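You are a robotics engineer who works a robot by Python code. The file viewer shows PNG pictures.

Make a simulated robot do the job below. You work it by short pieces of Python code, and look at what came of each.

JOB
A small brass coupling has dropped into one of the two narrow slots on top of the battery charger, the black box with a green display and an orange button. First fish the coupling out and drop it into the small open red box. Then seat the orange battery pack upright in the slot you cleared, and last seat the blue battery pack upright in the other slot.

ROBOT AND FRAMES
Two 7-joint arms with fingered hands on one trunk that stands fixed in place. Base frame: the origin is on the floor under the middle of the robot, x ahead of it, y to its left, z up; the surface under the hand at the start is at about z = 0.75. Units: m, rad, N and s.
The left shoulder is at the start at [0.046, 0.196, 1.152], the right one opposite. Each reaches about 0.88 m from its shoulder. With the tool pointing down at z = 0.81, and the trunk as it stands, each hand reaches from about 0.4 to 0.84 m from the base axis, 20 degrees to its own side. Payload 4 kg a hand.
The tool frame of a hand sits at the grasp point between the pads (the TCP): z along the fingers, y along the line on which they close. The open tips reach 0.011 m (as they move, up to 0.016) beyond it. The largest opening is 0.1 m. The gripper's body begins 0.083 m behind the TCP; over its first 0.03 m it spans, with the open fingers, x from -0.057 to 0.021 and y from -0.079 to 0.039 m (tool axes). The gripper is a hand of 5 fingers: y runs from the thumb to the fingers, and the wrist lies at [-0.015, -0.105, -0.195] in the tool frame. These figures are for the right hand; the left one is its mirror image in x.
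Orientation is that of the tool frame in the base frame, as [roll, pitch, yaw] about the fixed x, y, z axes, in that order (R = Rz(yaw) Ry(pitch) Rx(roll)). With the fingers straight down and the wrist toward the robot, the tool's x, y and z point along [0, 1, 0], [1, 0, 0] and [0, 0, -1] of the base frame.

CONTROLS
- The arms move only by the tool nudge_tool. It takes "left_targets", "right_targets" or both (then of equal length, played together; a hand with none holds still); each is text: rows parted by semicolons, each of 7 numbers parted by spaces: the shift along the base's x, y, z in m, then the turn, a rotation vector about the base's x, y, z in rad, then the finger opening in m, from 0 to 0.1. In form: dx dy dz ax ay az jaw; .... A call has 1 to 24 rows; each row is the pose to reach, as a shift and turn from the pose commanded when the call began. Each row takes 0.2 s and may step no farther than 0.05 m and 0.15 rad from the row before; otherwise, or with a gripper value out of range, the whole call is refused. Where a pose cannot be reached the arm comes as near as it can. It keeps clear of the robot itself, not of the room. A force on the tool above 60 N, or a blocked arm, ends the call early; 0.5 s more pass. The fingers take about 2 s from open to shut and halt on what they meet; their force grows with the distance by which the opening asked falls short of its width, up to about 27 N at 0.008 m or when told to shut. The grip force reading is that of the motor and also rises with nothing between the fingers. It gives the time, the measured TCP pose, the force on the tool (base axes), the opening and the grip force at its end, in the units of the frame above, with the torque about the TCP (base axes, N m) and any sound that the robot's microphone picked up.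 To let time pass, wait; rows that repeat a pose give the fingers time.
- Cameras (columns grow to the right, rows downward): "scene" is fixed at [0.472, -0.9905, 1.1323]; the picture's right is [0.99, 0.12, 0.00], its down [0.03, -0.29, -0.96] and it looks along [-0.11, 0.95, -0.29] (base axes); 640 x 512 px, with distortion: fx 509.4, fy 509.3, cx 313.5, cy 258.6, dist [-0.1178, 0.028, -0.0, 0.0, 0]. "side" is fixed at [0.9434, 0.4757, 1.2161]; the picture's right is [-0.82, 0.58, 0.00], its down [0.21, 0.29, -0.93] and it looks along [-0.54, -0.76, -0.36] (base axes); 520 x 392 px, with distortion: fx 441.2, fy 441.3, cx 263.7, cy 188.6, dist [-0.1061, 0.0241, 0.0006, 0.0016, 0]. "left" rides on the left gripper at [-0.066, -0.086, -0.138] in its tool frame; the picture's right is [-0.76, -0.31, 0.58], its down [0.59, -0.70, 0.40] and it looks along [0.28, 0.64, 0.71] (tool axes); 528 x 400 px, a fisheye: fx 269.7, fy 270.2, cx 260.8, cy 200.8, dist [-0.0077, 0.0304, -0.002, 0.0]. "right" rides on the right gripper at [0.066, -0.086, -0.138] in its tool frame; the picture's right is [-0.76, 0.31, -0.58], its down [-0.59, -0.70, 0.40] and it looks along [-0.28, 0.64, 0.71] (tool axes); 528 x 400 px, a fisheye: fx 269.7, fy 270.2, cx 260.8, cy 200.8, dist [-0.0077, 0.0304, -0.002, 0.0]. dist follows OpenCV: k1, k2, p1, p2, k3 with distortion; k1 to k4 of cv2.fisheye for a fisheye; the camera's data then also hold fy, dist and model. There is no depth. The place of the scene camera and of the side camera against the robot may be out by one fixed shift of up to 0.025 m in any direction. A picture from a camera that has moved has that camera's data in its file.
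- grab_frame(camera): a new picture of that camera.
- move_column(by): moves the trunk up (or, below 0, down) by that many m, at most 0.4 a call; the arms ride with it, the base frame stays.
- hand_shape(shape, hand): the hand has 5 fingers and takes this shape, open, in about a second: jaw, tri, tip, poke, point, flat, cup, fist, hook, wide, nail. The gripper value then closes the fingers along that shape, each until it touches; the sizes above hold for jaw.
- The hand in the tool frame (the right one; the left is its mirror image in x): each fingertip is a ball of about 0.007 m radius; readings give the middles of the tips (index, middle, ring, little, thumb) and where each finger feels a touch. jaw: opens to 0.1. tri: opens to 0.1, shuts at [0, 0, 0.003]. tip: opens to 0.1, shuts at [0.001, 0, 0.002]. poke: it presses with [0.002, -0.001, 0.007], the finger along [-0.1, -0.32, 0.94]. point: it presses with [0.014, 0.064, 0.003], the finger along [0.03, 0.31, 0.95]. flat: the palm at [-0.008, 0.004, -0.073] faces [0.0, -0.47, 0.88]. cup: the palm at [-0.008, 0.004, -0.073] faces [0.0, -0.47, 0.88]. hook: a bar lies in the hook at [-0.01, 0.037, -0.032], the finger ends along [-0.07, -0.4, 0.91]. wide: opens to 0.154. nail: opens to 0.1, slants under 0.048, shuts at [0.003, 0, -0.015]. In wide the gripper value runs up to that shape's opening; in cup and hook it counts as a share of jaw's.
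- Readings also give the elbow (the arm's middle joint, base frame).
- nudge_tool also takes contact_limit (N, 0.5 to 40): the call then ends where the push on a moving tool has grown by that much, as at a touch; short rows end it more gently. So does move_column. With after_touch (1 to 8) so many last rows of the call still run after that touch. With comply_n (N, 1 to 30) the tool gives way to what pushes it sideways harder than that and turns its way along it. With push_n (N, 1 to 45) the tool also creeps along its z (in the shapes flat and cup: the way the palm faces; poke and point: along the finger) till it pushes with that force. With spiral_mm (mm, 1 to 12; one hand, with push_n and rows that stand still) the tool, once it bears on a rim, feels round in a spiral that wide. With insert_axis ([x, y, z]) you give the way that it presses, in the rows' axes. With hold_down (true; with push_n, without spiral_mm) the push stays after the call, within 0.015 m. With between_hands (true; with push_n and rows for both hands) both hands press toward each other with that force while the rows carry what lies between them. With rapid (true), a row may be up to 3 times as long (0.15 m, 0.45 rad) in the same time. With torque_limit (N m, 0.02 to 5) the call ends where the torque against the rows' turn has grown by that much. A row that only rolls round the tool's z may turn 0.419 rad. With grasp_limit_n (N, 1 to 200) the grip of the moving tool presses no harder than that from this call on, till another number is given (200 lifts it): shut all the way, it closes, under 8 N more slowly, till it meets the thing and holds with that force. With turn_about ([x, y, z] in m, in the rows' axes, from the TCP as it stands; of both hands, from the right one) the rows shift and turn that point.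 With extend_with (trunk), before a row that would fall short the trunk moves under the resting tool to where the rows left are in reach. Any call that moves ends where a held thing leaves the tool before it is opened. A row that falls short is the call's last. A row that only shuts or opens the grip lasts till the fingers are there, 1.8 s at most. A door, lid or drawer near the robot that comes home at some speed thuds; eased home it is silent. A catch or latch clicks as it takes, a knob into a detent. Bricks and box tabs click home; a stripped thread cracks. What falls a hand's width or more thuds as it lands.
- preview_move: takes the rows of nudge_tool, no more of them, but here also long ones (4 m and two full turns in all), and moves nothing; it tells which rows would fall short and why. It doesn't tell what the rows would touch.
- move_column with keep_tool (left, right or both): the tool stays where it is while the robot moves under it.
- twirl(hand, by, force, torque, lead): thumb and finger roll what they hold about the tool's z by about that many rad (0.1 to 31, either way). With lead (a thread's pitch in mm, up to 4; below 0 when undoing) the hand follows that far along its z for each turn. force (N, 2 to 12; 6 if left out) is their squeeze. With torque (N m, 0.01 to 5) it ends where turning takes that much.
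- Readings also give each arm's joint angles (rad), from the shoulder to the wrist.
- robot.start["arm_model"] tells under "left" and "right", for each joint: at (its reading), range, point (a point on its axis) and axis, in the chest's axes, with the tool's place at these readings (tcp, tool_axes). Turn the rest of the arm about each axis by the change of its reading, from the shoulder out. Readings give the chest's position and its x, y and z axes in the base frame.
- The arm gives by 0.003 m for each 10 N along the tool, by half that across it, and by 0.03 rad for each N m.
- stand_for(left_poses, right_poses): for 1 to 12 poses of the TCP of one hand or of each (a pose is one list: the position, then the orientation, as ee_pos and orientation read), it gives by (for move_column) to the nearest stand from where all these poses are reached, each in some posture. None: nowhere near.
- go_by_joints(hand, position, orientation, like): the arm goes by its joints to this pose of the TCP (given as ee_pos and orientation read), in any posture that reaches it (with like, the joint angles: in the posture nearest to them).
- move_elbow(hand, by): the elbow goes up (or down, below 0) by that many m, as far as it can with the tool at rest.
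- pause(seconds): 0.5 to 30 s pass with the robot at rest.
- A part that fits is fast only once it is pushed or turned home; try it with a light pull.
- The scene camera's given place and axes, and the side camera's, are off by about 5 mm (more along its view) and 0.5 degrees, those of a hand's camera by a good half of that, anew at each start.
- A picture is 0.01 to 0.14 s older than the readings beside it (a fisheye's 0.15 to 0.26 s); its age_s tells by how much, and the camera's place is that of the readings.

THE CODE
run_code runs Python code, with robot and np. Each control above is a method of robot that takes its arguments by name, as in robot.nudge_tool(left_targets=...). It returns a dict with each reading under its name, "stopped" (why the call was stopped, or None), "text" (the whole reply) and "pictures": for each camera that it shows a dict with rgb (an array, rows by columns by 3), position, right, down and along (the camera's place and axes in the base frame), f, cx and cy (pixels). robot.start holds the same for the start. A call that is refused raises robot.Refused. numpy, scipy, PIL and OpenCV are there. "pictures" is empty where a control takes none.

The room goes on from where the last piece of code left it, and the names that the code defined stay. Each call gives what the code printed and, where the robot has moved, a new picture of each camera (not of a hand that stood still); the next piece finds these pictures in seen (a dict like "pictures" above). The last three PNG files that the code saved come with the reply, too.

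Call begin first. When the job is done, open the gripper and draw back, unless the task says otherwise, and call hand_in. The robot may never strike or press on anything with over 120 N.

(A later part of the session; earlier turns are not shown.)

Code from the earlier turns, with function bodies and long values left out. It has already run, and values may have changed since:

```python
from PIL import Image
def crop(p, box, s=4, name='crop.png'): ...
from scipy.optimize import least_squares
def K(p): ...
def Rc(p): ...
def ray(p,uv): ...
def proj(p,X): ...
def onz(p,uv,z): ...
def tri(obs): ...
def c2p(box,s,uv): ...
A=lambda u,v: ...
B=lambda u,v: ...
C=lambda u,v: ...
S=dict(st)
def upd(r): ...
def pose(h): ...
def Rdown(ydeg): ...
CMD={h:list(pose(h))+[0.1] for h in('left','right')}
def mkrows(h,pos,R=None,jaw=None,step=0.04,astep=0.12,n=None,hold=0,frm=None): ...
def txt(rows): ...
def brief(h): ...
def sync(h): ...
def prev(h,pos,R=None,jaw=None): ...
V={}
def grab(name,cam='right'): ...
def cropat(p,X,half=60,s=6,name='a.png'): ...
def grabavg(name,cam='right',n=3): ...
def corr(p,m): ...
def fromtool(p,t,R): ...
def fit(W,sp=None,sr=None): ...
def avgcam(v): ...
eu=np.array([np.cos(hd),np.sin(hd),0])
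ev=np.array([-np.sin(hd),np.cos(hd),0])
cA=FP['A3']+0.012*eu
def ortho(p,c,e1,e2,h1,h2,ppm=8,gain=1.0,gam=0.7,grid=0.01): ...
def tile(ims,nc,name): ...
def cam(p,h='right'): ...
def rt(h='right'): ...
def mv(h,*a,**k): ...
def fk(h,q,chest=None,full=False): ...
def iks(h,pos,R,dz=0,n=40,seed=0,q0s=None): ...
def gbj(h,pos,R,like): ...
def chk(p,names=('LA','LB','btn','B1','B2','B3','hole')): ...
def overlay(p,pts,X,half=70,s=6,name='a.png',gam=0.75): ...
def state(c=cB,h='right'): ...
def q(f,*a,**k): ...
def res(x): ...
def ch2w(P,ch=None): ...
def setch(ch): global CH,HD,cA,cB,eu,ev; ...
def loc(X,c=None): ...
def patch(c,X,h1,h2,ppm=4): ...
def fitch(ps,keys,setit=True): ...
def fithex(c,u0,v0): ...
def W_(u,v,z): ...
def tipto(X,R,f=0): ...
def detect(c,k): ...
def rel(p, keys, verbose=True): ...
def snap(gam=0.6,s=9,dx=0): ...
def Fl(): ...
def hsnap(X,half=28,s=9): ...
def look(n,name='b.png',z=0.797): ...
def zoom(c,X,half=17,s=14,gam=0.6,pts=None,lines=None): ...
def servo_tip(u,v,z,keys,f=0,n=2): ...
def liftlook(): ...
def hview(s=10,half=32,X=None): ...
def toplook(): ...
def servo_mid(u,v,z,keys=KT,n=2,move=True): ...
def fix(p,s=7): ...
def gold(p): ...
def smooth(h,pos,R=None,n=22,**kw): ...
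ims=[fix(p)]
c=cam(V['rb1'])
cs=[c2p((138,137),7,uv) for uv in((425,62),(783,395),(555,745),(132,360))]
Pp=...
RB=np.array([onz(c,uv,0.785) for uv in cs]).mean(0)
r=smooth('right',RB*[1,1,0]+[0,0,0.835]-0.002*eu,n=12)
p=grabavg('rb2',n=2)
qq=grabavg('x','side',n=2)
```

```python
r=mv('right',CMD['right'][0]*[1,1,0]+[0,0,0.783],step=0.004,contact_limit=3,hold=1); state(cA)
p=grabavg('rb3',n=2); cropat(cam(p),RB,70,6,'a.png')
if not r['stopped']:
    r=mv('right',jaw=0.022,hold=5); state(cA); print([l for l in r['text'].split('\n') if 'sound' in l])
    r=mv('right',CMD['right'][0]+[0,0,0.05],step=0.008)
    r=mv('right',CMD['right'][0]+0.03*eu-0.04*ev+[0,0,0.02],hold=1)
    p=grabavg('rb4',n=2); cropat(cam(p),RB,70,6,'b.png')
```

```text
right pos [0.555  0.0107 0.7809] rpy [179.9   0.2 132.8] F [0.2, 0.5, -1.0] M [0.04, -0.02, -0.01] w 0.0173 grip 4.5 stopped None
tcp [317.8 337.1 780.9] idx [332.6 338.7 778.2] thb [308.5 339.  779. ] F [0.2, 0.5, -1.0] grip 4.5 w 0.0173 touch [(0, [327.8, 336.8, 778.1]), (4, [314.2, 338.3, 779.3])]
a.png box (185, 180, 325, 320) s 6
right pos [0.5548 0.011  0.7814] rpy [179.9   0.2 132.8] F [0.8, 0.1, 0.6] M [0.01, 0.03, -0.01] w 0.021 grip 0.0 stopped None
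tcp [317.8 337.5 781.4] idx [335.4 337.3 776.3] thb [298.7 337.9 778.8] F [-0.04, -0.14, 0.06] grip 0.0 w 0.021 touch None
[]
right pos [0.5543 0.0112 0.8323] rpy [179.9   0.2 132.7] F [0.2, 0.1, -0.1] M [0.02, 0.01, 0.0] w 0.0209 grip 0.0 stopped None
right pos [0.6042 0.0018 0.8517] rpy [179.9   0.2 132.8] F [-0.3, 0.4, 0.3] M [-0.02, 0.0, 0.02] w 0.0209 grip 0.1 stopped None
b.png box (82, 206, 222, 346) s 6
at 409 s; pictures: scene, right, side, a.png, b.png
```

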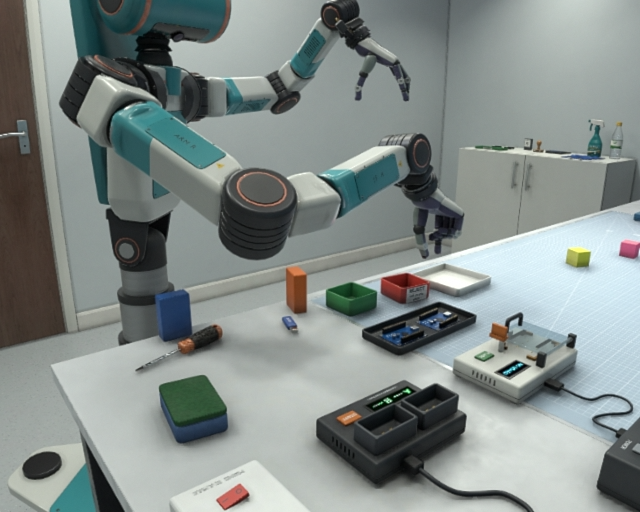

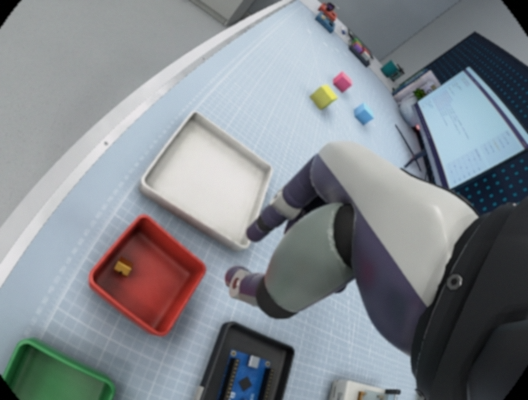

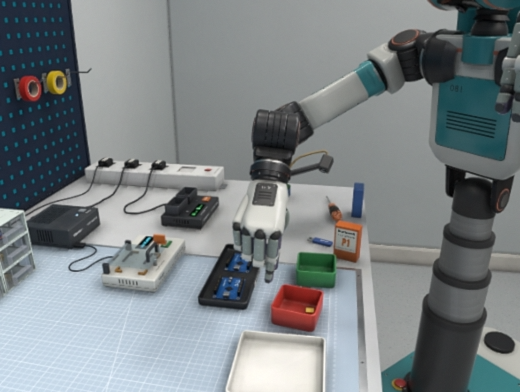

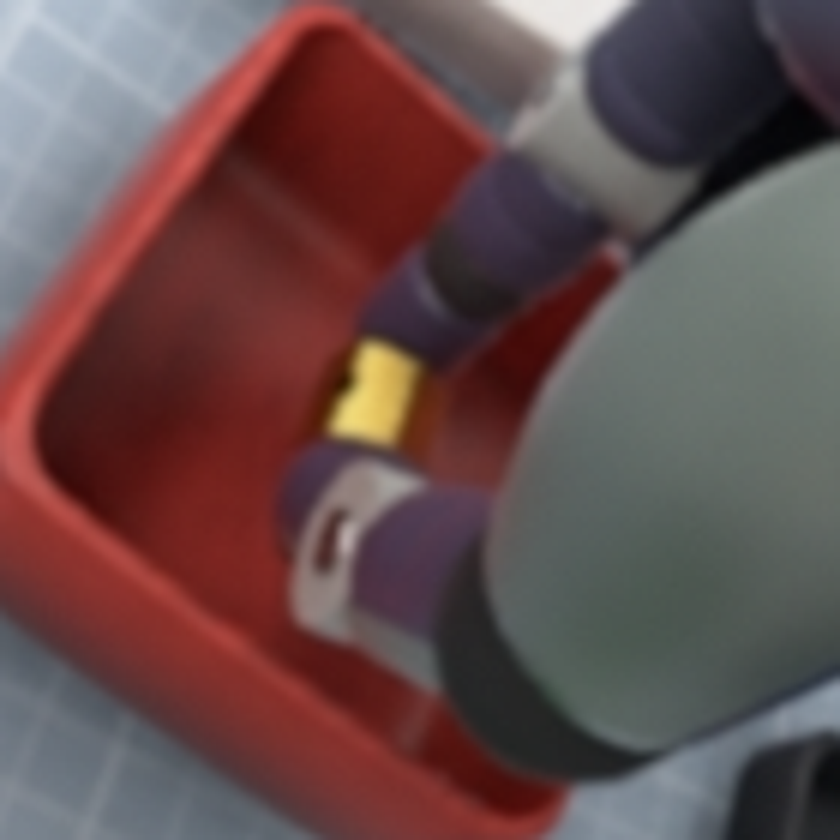

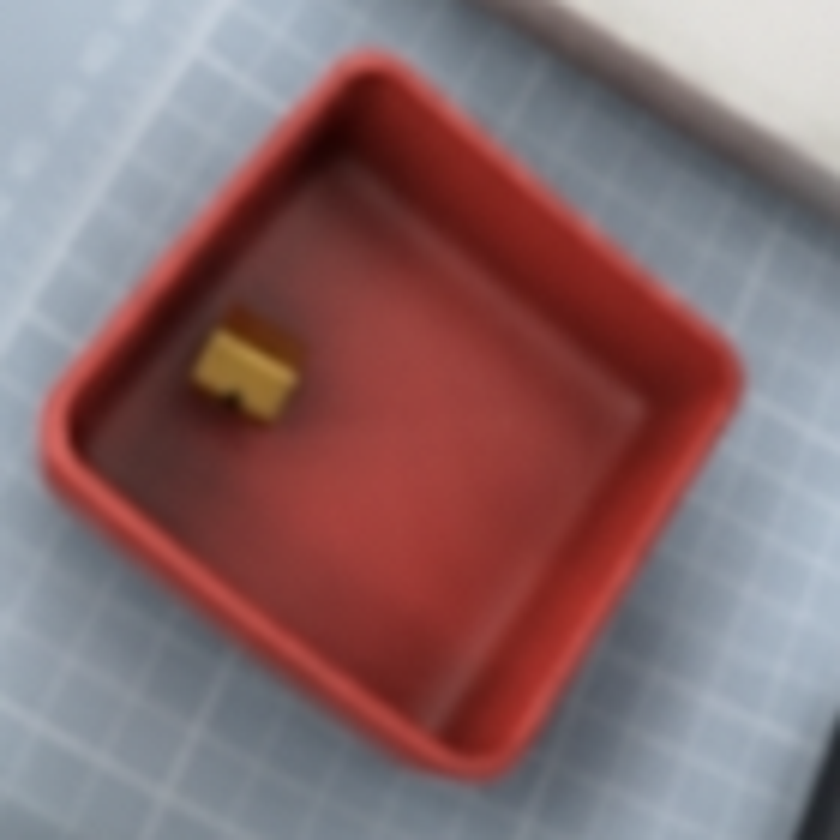

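```python
q(mv,'right',[0.56,-0.02,0.89],Rdown(45),jaw=0.03,grasp_limit_n=200)
r=upd(robot.hand_shape(shape='jaw',hand='right')); CMD['right'][2]=0.1
OT=np.array([0.342,-0.083,0.826])
for n,pos,y,nm in(('o1',[0.52,-0.03,0.88],45,'a.png'),('o2',[0.445,-0.08,0.88],45,'b.png'),('o3',[0.385,-0.11,0.89],65,'c.png')):
    r=robot.preview_move(right_targets=txt(mkrows('right',pos,Rdown(y),n=8))); print(r['text'].split('\n')[0])
    if not r['text'].startswith('every'): break
    q(mv,'right',pos,Rdown(y),hold=1); print(S['right_joint angles'],S['right_elbow'])
    p=grabavg(n); cropat(cam(p),OT-[0,0,0.025],70,6,nm)
```

```text
every row is in reach
[1.011, 0.611, -0.979, 1.946, 0.934, -1.288, 0.311] [0.2907, -0.3729, 0.9846]
a.png box (-59, 322, 81, 462) s 6
every row is in reach
[0.901, 0.85, -0.937, 2.239, 0.956, -1.267, 0.391] [0.2387, -0.437, 0.9922]
b.png box (17, 232, 157, 372) s 6
every row is in reach
[0.871, 1.042, -0.897, 2.346, 1.274, -1.15, 0.003] [0.1965, -0.4784, 1.0236]
c.png box (85, 172, 225, 312) s 6
at 416 s; pictures: scene, right, side, a.png, b.png, c.png
```

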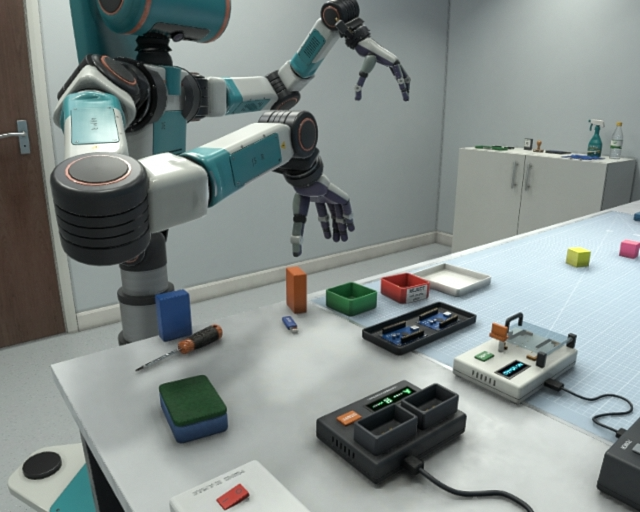

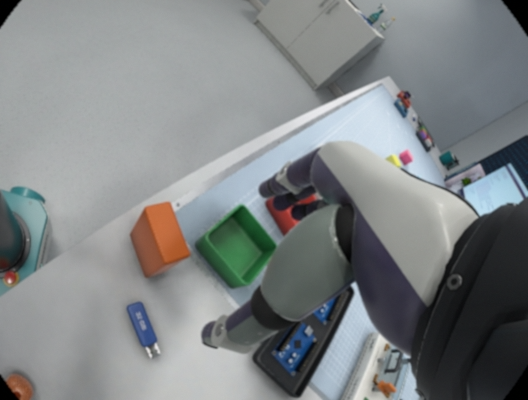

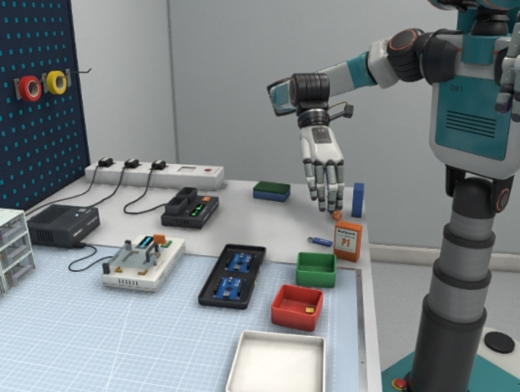

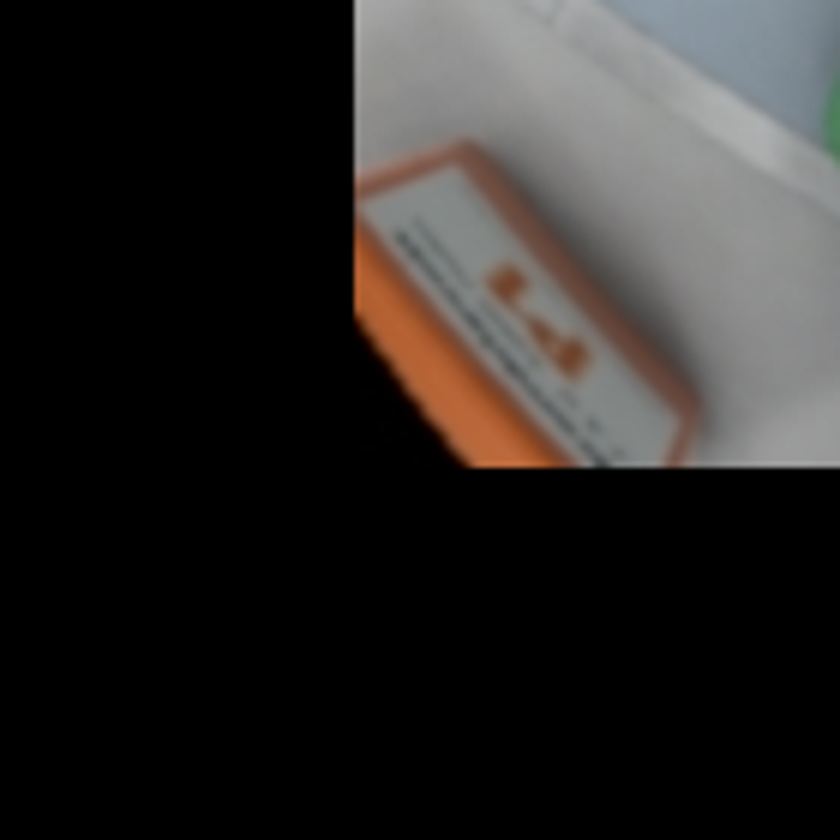

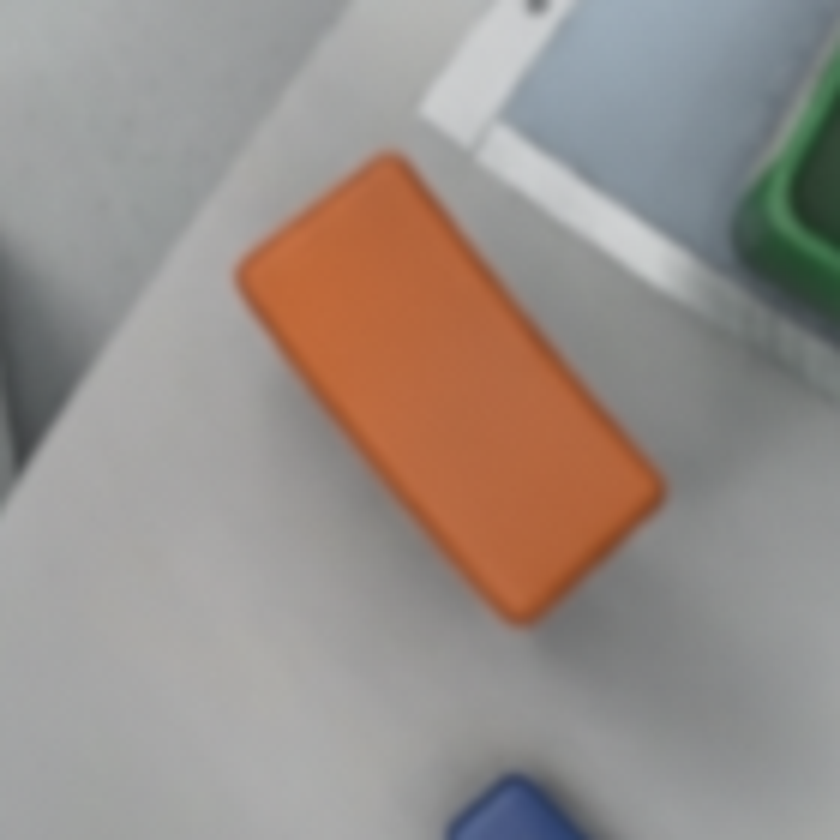

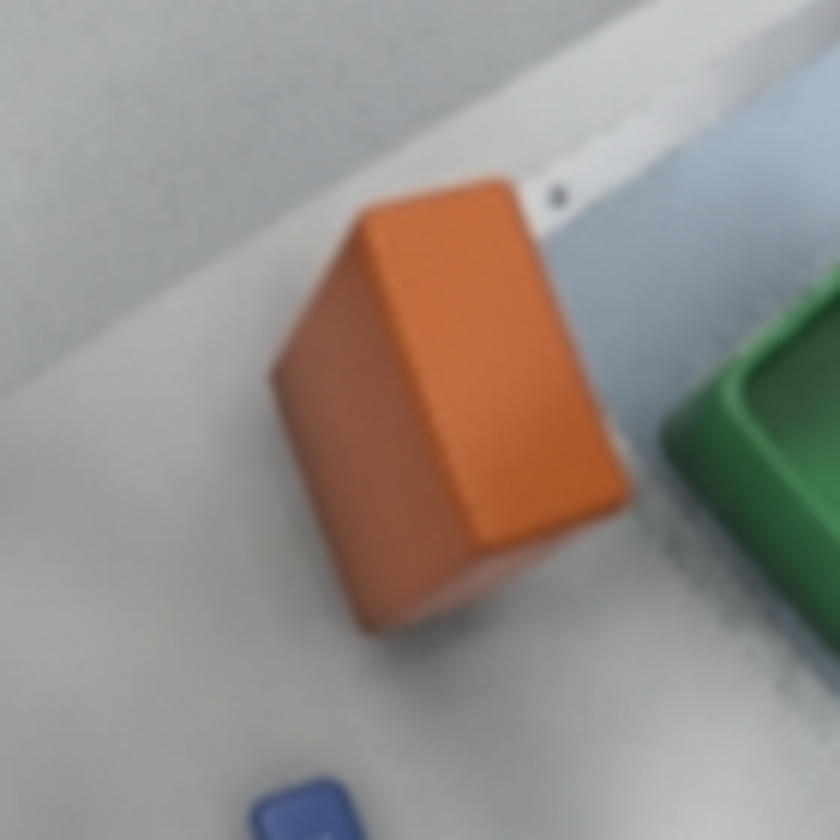

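```python
SG=dict(A=(1,1),B=(-1,1),C=(-1,-1),D=(1,-1))  # (along long axis, along thin axis)
def corner(x,k):
    cx,cy,th,L,Wd,zt,zb=x; a,b=SG[k[0]]
    n=np.array([np.cos(th),np.sin(th),0]); l=np.array([-np.sin(th),np.cos(th),0])
    return np.array([cx,cy,zb if k.endswith('0') else zt])+a*L/2*l+b*Wd/2*n
def fitbox(O,x0,zb=0.75):
    def res(x):
        r=[(proj(c,corner(x,k))[0]-np.array(c2p(b,s,uv))) for c,b,s,d in O for k,uv in d.items()]
        return np.r_[np.concatenate(r),(x[6]-zb)/0.002]
    s=least_squares(res,x0,x_scale=[.001,.001,.01,.001,.001,.001,.001]); print(np.round(s.x,4),'th %.1f'%np.degrees(s.x[2]),'rms %.2f'%np.sqrt(np.mean(s.fun**2))); return s.x
OO=[(cam(V['o2']),(17,232),6,dict(A=(393,143),B=(672,490),C=(521,635),D=(228,275))),
    (cam(V['o3']),(85,172),6,dict(D=(360,208),A=(512,174),B=(636,500),C=(480,553),D0=(268,375),C0=(367,640))),
    (cam(V['o1']),(-59,322),6,dict(A0=(470,136),B0=(706,410)))]
XO=fitbox(OO,[0.342,-0.083,0.5,0.05,0.022,0.826,0.75])
thO=np.degrees(XO[2])
for dz in(0,0.08):
    print('dz',dz); qq=np.array(S['right_joint angles'])
    for nm,pos,y in(('pick',[XO[0],XO[1],0.805],thO),('lift',[XO[0],XO[1],0.90],thO),('mid',[0.48,-0.3,0.90],-10),('over',[0.56,-0.45,0.89],-46),('ins',[0.56,-0.45,0.84],-46)):
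        print(nm,end=''); o=iks('right',np.array(pos),Rdown(y),dz=dz,q0s=[qq]); 
        if o: qq=o[0]
        else: print(' none')
```

```text
[ 0.3451 -0.0812  0.4704  0.0501  0.0244  0.8296  0.7516] th 27.0 rms 0.57
dz 0
pick  q [ 0.81  0.94 -1.31  2.51  0.37 -1.34  1.03] margin 0.00 elbow [ 0.2  -0.46  0.98]
lift none
mid  q [ 1.16  1.32 -1.19  2.23  0.83 -1.26  1.16] margin 0.28 elbow [ 0.15 -0.52  1.1 ]
over  q [ 1.31  1.23 -1.32  1.74  0.81 -1.37  1.39] margin 0.64 elbow [ 0.18 -0.51  1.11]
ins  q [ 1.14  1.19 -1.24  1.7   0.73 -1.3   1.42] margin 0.71 elbow [ 0.18 -0.5   1.08]
dz 0.08
pick  q [ 0.4   0.85 -1.08  2.34  0.19 -1.2   0.83] margin 0.18 elbow [ 0.14 -0.44  1.  ]
lift none
mid  q [ 0.84  1.26 -1.08  2.15  0.62 -1.16  1.19] margin 0.36 elbow [ 0.15 -0.51  1.14]
over  q [ 1.04  1.16 -1.18  1.66  0.67 -1.26  1.43] margin 0.74 elbow [ 0.19 -0.5   1.14]
ins  q [ 0.88  1.1  -1.08  1.59  0.58 -1.2   1.44] margin 0.80 elbow [ 0.19 -0.49  1.11]
at 416 s; pictures: none, as the robot has not moved
```

```python
for dz in(0.14,0.2,0.26):
    print('dz',dz); qq=np.array(S['right_joint angles'])
    for nm,pos,y in(('pick',[XO[0],XO[1],0.805],thO),('lift',[XO[0],XO[1],0.88],thO),('mid',[0.48,-0.3,0.89],-10),('over',[0.56,-0.45,0.89],-46),('ins',[0.56,-0.45,0.84],-46),('blue',[0.16,-0.233,0.805],-45),('bluelift',[0.16,-0.233,0.87],-45)):
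        print(nm,end=''); o=iks('right',np.array(pos),Rdown(y),dz=dz,q0s=[qq]); 
        if o: qq=o[0]
        else: print(' none')
```

```text
dz 0.14
pick  q [ 0.22  0.77 -0.98  2.18  0.1  -1.06  0.73] margin 0.34 elbow [ 0.1  -0.42  1.03]
lift  q [ 0.46  0.87 -1.12  2.37  0.22 -1.23  0.87] margin 0.14 elbow [ 0.15 -0.44  1.07]
mid  q [ 0.59  1.16 -0.96  2.04  0.45 -1.08  1.18] margin 0.47 elbow [ 0.14 -0.5   1.16]
over  q [ 0.85  1.08 -1.06  1.57  0.56 -1.19  1.43] margin 0.82 elbow [ 0.19 -0.49  1.16]
ins  q [ 0.7   0.98 -0.92  1.46  0.45 -1.13  1.4 ] margin 0.87 elbow [ 0.18 -0.47  1.13]
blue  q [-0.68  0.71 -0.58  2.42 -0.63 -1.51  1.73] margin 0.09 elbow [-0.12 -0.41  1.07]
bluelift none
dz 0.2
pick  q [ 0.15  0.7  -0.96  1.99  0.03 -0.9   0.7 ] margin 0.52 elbow [ 0.08 -0.4   1.07]
lift  q [ 0.25  0.78 -0.99  2.22  0.12 -1.09  0.75] margin 0.30 elbow [ 0.11 -0.42  1.09]
mid  q [ 0.41  1.04 -0.84  1.91  0.34 -1.    1.13] margin 0.60 elbow [ 0.13 -0.48  1.17]
over  q [ 0.67  0.96 -0.89  1.44  0.43 -1.12  1.39] margin 0.89 elbow [ 0.18 -0.46  1.18]
ins  q [ 0.52  0.8  -0.66  1.29  0.28 -1.06  1.27] margin 0.95 elbow [ 0.18 -0.43  1.13]
blue  q [-0.6   0.69 -0.64  2.22 -0.64 -1.41  1.83] margin 0.30 elbow [-0.11 -0.4   1.12]
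bluelift  q [-0.69  0.71 -0.57  2.44 -0.63 -1.52  1.72] margin 0.08 elbow [-0.12 -0.41  1.14]
dz 0.26
pick  q [ 0.13  0.62 -0.97  1.78 -0.03 -0.74  0.71] margin 0.73 elbow [ 0.08 -0.38  1.12]
lift  q [ 0.16  0.71 -0.96  2.04  0.05 -0.94  0.7 ] margin 0.47 elbow [ 0.08 -0.4   1.13]
mid  q [ 0.29  0.89 -0.74  1.75  0.24 -0.91  1.05] margin 0.76 elbow [ 0.11 -0.45  1.19]
over  q [ 0.5   0.76 -0.6   1.26  0.25 -1.04  1.24] margin 0.97 elbow [ 0.17 -0.42  1.18]
ins  q [ 0.46  0.6  -0.45  1.07  0.11 -0.92  1.13] margin 1.00 elbow [ 0.18 -0.38  1.15]
blue  q [-0.54  0.61 -0.65  2.   -0.67 -1.28  1.89] margin 0.52 elbow [-0.11 -0.38  1.16]
bluelift  q [-0.6   0.69 -0.64  2.23 -0.63 -1.42  1.82] margin 0.28 elbow [-0.11 -0.4   1.18]
at 416 s; pictures: none, as the robot has not moved
```

```python
r=upd(robot.move_column(by=0.26)); print(r['stopped'],S['chest position'],S['chest axes'],S['trunk travel left (down, up)']); sync('right'); sync('left'); brief('right')
RO=Rdown(thO)
nO=np.array([np.cos(XO[2]),np.sin(XO[2]),0]); lO=RO.apply([1,0,0])
TO=np.array([XO[0],XO[1],0])+0.008*lO
prev('right',TO+[0,0,0.875],RO)
```

```text
None [0.0013, -0.0003, 1.4089] [[1.0, 0.0, -0.0048], [0.0, 1.0, 0.0], [0.0048, 0.0, 1.0]] [-0.607, 0.14]
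right pos [ 0.3855 -0.1084  1.1485] rpy [-180.     0.2  155. ] F [0.0, -0.1, -0.4] M [-0.01, 0.0, -0.01] w 0.0996 grip 0.0 stopped None
every row is in reach
right fingertips at the last pose, as now bent (base frame): [[0.387, -0.044, 0.876], [0.397, -0.058, 0.872], [0.405, -0.073, 0.875], [0.409, -0.089, 0.897], [0.289, -0.101, 0.873]]
at 420 s; pictures: scene, right, left, side
```

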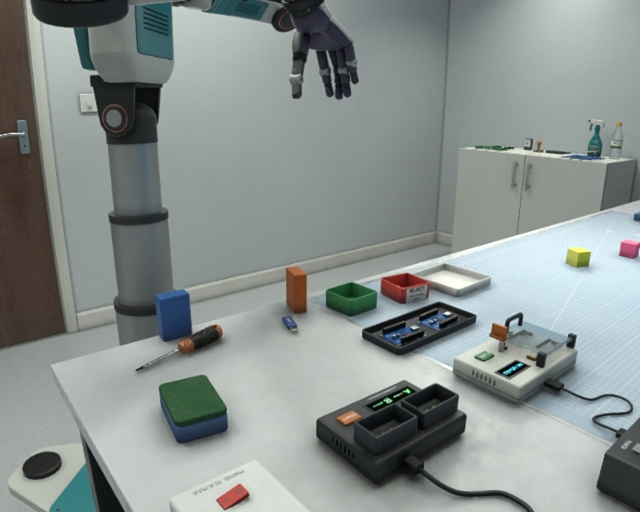

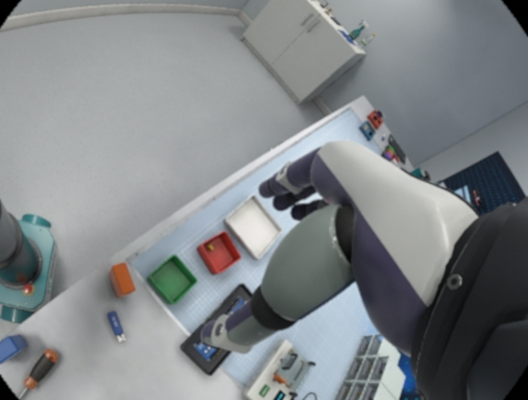

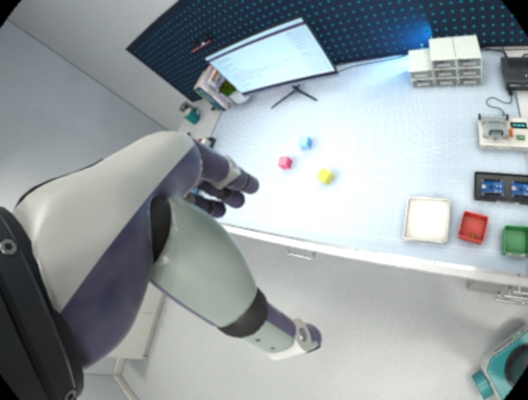

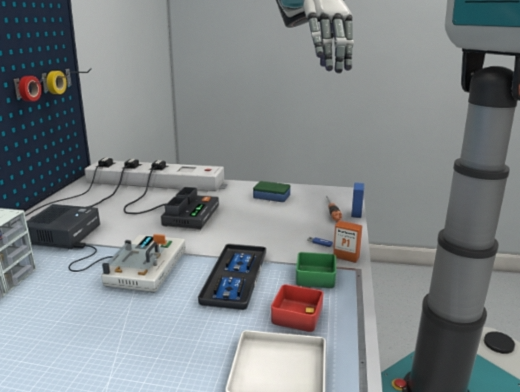

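```python
mv('right',TO+[0,0,0.90],RO,jaw=0.05,step=0.03); print(S['right_joint angles'],S['right_elbow'])
mv('right',TO+[0,0,0.858],step=0.012,hold=2)
def boxlines(x):
    e=[('A','B'),('B','C'),('C','D'),('D','A'),('A0','B0'),('B0','C0'),('C0','D0'),('D0','A0'),('A','A0'),('B','B0'),('C','C0'),('D','D0')]
    return [(corner(x,a),corner(x,b)) for a,b in e]
p=grabavg('o4',n=2); print(S['right_fingertips'],S['right_width']); brief('right')
Image.fromarray(zoom(cam(p),[XO[0],XO[1],0.82],70,6,0.8,lines=boxlines(XO))).save('a.png')
```

```text
right pos [ 0.3392 -0.0738  0.901 ] rpy [179.9  -0.3 116.9] F [-0.3, 0.4, -0.2] M [-0.02, 0.0, 0.0] w 0.0498 grip 0.0 stopped None
[0.12, 0.688, -0.93, 2.058, 0.117, -1.002, 0.651] [0.0709, -0.3966, 1.1331]
right pos [ 0.3414 -0.0751  0.8603] rpy [179.9  -0.1 116.9] F [-1.2, 0.1, -1.2] M [0.0, -0.01, 0.02] w 0.0498 grip 0.0 stopped None
[[0.006, 0.0324, 0.0037], [-0.0103, 0.0318, 0.0034], [-0.0265, 0.0325, 0.0005], [-0.0424, 0.0339, -0.0126], [-0.0001, -0.0324, 0.0032]] 0.0498
right pos [ 0.3413 -0.075   0.8605] rpy [179.9  -0.1 116.9] F [0.0, -0.1, 0.0] M [0.01, -0.02, -0.01] w 0.0498 grip 0.0 stopped None
at 424 s; pictures: scene, right, side, a.png
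```

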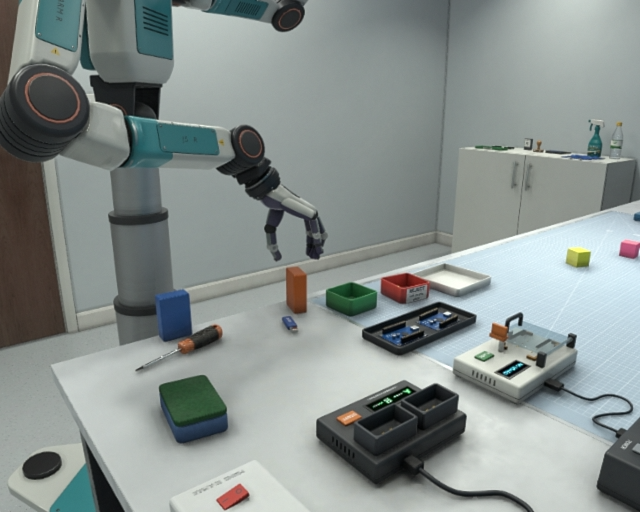

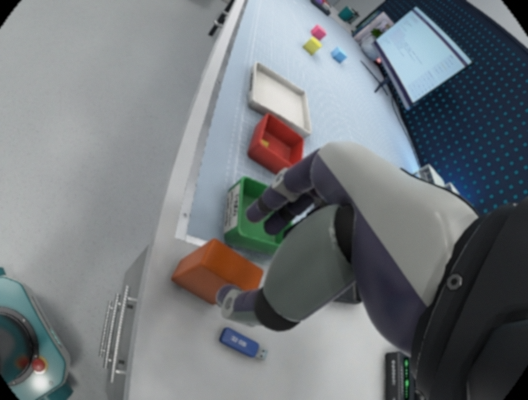

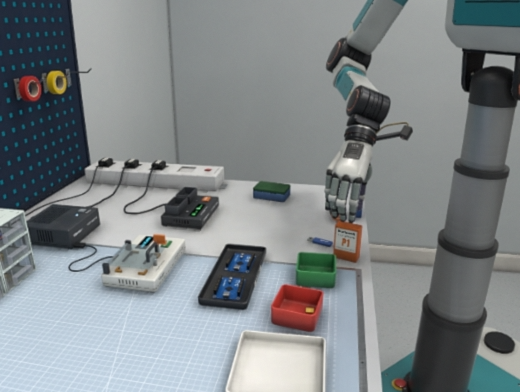

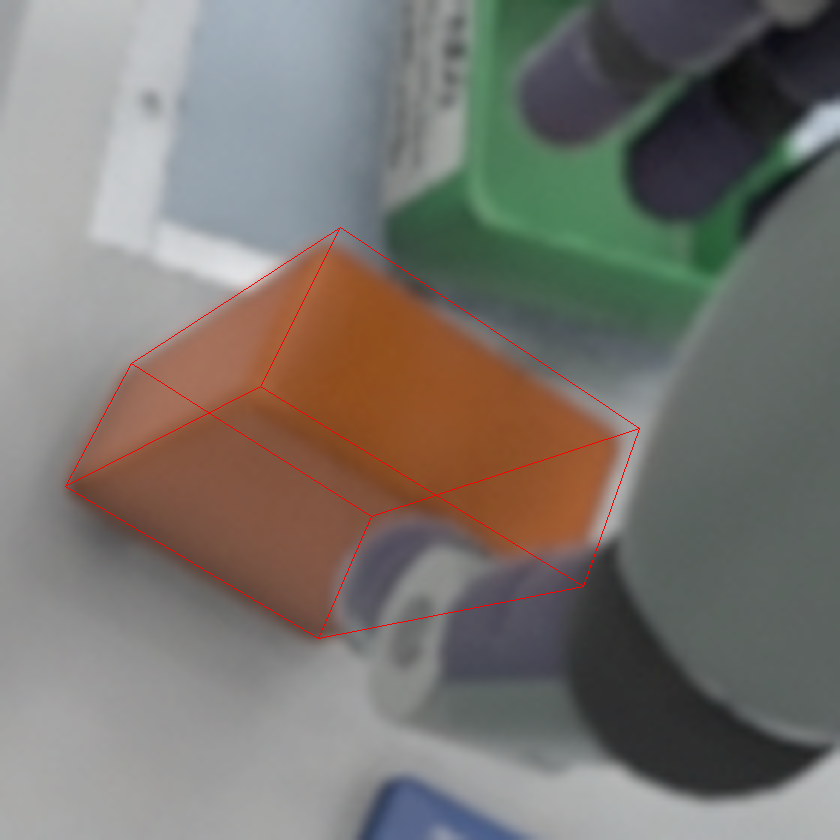

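```python
c=cam(V['o4']); u=proj(c,[XO[0],XO[1],0.82])[0].round().astype(int); b=(u[0]-70,u[1]-70)
O4=(c,b,6,dict(A=(331,241),B=(623,441),D=(251,400),A0=(134,369),D0=(66,487),C0=(321,640)))
X1=fitbox(OO+[O4,O4],XO); X2=fitbox([O4,OO[0]],XO)
def fit1(O,x0,dims):
    def res(y):
        x=np.r_[y[:3],dims[0],dims[1],y[3]+dims[2],y[3]]
        return np.r_[np.concatenate([(proj(c,corner(x,k))[0]-np.array(c2p(b,s,uv))) for c,b,s,d in O for k,uv in d.items()]),(y[3]-0.751)/0.002]
    s=least_squares(res,np.r_[x0[:3],0.751],x_scale=[.001,.001,.01,.001]); y=s.x; x=np.r_[y[:3],dims[0],dims[1],y[3]+dims[2],y[3]]
    print(np.round(x,4),'th %.1f'%np.degrees(x[2]),'rms %.2f'%np.sqrt(np.mean(s.fun**2))); return x
X3=fit1([O4],XO,(0.05,0.024,0.075))
```

```text
[ 0.3449 -0.0814  0.474   0.0501  0.0242  0.8272  0.752 ] th 27.2 rms 0.81
[ 0.3451 -0.0816  0.4763  0.0504  0.0245  0.8262  0.7512] th 27.3 rms 0.63
[ 0.3452 -0.0821  0.4683  0.05    0.024   0.8256  0.7506] th 26.8 rms 0.28
at 424 s; pictures: none, as the robot has not moved
```

```python
XO=X3.copy(); XO[:2]=[0.3451,-0.0818]; XO[2]=np.radians(27)
TO=np.array([XO[0],XO[1],0])+0.008*lO
r=mv('right',TO+[0,0,0.804],step=0.005,contact_limit=3,hold=1)
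if not r['stopped']:
    mv('right',jaw=0.032,hold=5); print(S['right_fingertips'])
    p=grabavg('o5',n=2); i1=zoom(cam(p),[XO[0],XO[1],0.80],65,4,0.8,lines=boxlines(XO))
    r=mv('right',jaw=0.0,hold=8,grasp_limit_n=6); print(S['right_fingertips'],S.get('right_touch'))
    p=grabavg('o6',n=2); i2=zoom(cam(p),[XO[0],XO[1],0.80],65,4,0.8,lines=boxlines(XO))
    tile([i1,i2],2,'a.png')
    qq=grabavg('x','scene',n=2); cropat(qq,[XO[0]-0.01,XO[1],0.80],45,9,'b.png')
```

```text
right pos [ 0.3412 -0.074   0.805 ] rpy [179.9  -0.1 116.9] F [0.7, 0.5, -0.4] M [-0.02, 0.01, -0.02] w 0.0498 grip 0.1 stopped None
right pos [ 0.3413 -0.0741  0.8052] rpy [179.9  -0.1 116.9] F [-0.1, 0.1, -0.7] M [0.01, -0.04, 0.03] w 0.033 grip 0.0 stopped None
[[0.0058, 0.0232, 0.0032], [-0.0105, 0.0227, 0.0037], [-0.0268, 0.0235, -0.0009], [-0.0412, 0.0252, -0.0113], [-0.0005, -0.0236, 0.003]]
right pos [ 0.3413 -0.0741  0.8052] rpy [179.9  -0.1 116.9] F [0.2, 0.2, -0.1] M [0.01, -0.01, -0.01] w 0.0213 grip 5.8 stopped None
[[0.0065, 0.0188, 0.0038], [-0.0113, 0.0164, 0.0036], [-0.0276, 0.0178, 0.0002], [-0.0424, 0.0131, -0.0112], [0.0007, -0.019, 0.0023]] [[0.0058, 0.0127, 0.0037], [-0.0103, 0.012, 0.0042], None, None, [0.0009, -0.0144, 0.0036]]
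b.png box (252, 241, 342, 331) s 9
at 433 s; pictures: scene, right, side, a.png, b.png
```

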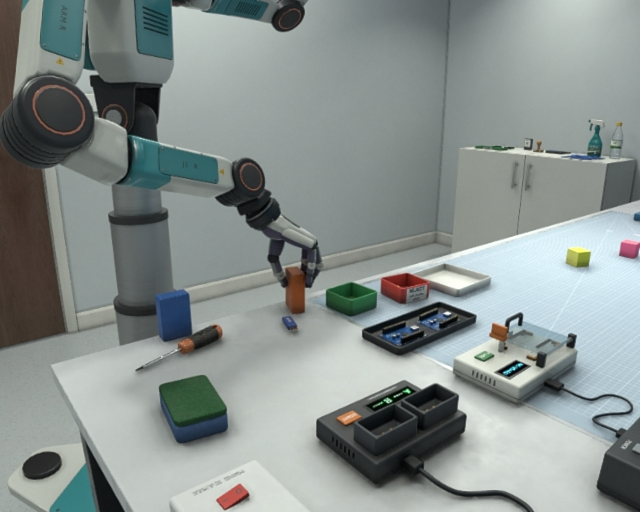

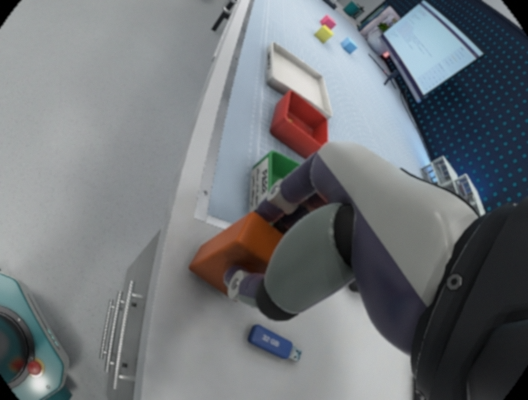

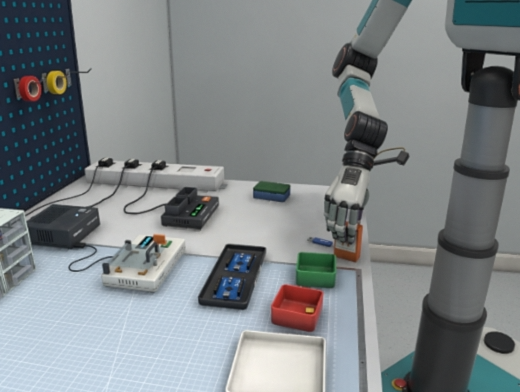

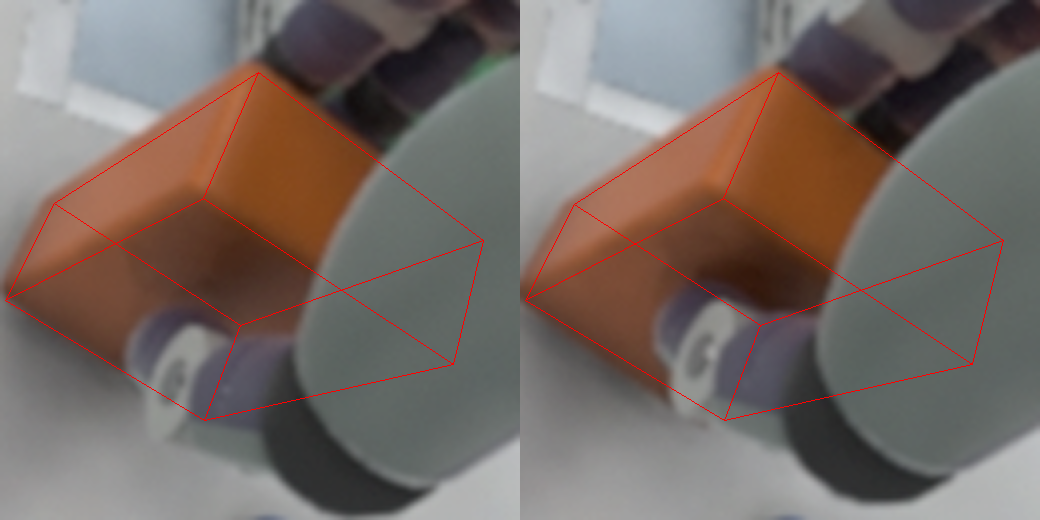

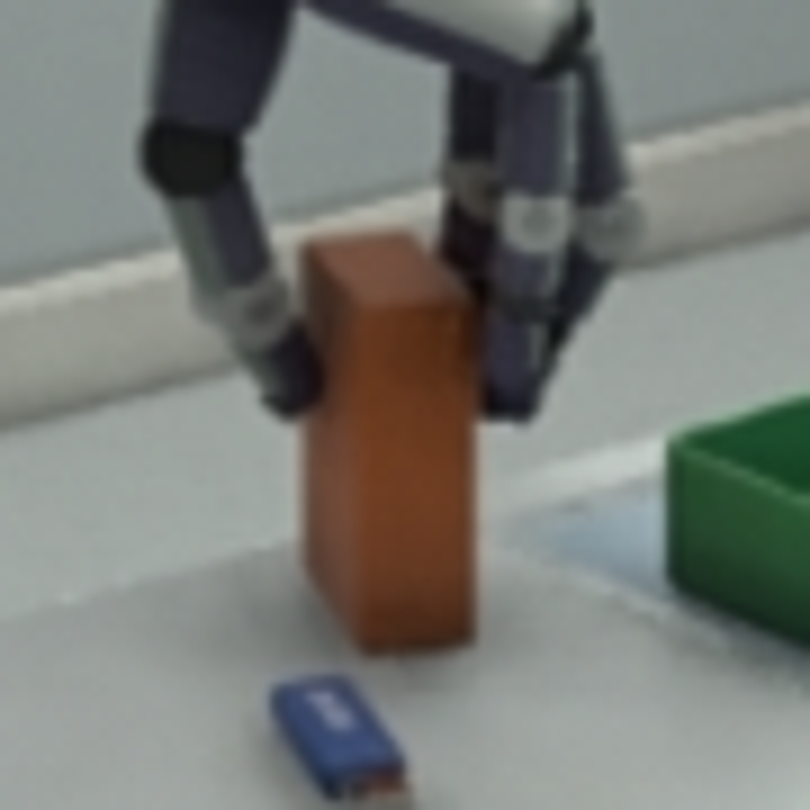

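```python
r=mv('right',jaw=0.0,hold=4,grasp_limit_n=12); print(S['right_fingertips'],S.get('right_touch'))
r=mv('right',CMD['right'][0]+[0,0,0.012],step=0.003,hold=4); print(S['right_mean force'],S.get('right_touch'))
if not r['stopped']:
    r=smooth('right',CMD['right'][0]+[0,0,0.075],n=10)
    p=grabavg('o7',n=3); print(S['right_mean force'],S['right_fingertips'],S.get('right_touch'))
    crop(p,(175,195,305,325),7,'a.png')
    qq=grabavg('o7s','scene',n=3); cropat(qq,pose('right')[0]+[-0.01,0,-0.02],45,9,'b.png')
    qq=grabavg('o7d','side',n=3); cropat(qq,pose('right')[0]+[-0.01,0,-0.02],40,10,'c.png')
```

```text
right pos [ 0.3412 -0.074   0.8052] rpy [179.9  -0.1 116.9] F [0.3, -0.2, -0.2] M [-0.02, -0.02, 0.04] w 0.0203 grip 12.4 stopped None
[[0.0053, 0.0169, 0.0043], [-0.0113, 0.0164, 0.0036], [-0.0277, 0.0164, -0.0007], [-0.0424, 0.0131, -0.0112], [0.0019, -0.0187, 0.0033]] [[0.0058, 0.0123, 0.0043], [-0.0097, 0.0121, 0.0034], [-0.0266, 0.0114, 0.0001], None, [-0.0005, -0.014, 0.0041]]
right pos [ 0.3412 -0.075   0.8169] rpy [179.9  -0.1 116.9] F [0.6, 0.5, -0.5] M [0.01, -0.03, -0.02] w 0.0201 grip 12.0 stopped None
[0.23, 0.11, -1.22] [[0.0063, 0.0121, 0.0039], [-0.01, 0.0125, 0.0041], None, None, [-0.0004, -0.0135, 0.003]]
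right pos [ 0.3389 -0.0743  0.8922] rpy [179.9  -0.1 116.9] F [0.0, -0.3, -0.5] M [0.03, -0.03, -0.01] w 0.0201 grip 12.4 stopped None
[-0.11, 0.19, -1.43] [[0.0053, 0.0169, 0.0043], [-0.0113, 0.0164, 0.0036], [-0.0277, 0.0164, -0.0007], [-0.0424, 0.0131, -0.0112], [0.0019, -0.0187, 0.0033]] [[0.0065, 0.0124, 0.0038], [-0.0092, 0.0124, 0.0043], None, None, [-0.0004, -0.0139, 0.0032]]
b.png box (250, 204, 340, 294) s 9
c.png box (316, 165, 396, 245) s 10
at 440 s; pictures: scene, right, side, a.png, b.png, c.png
```

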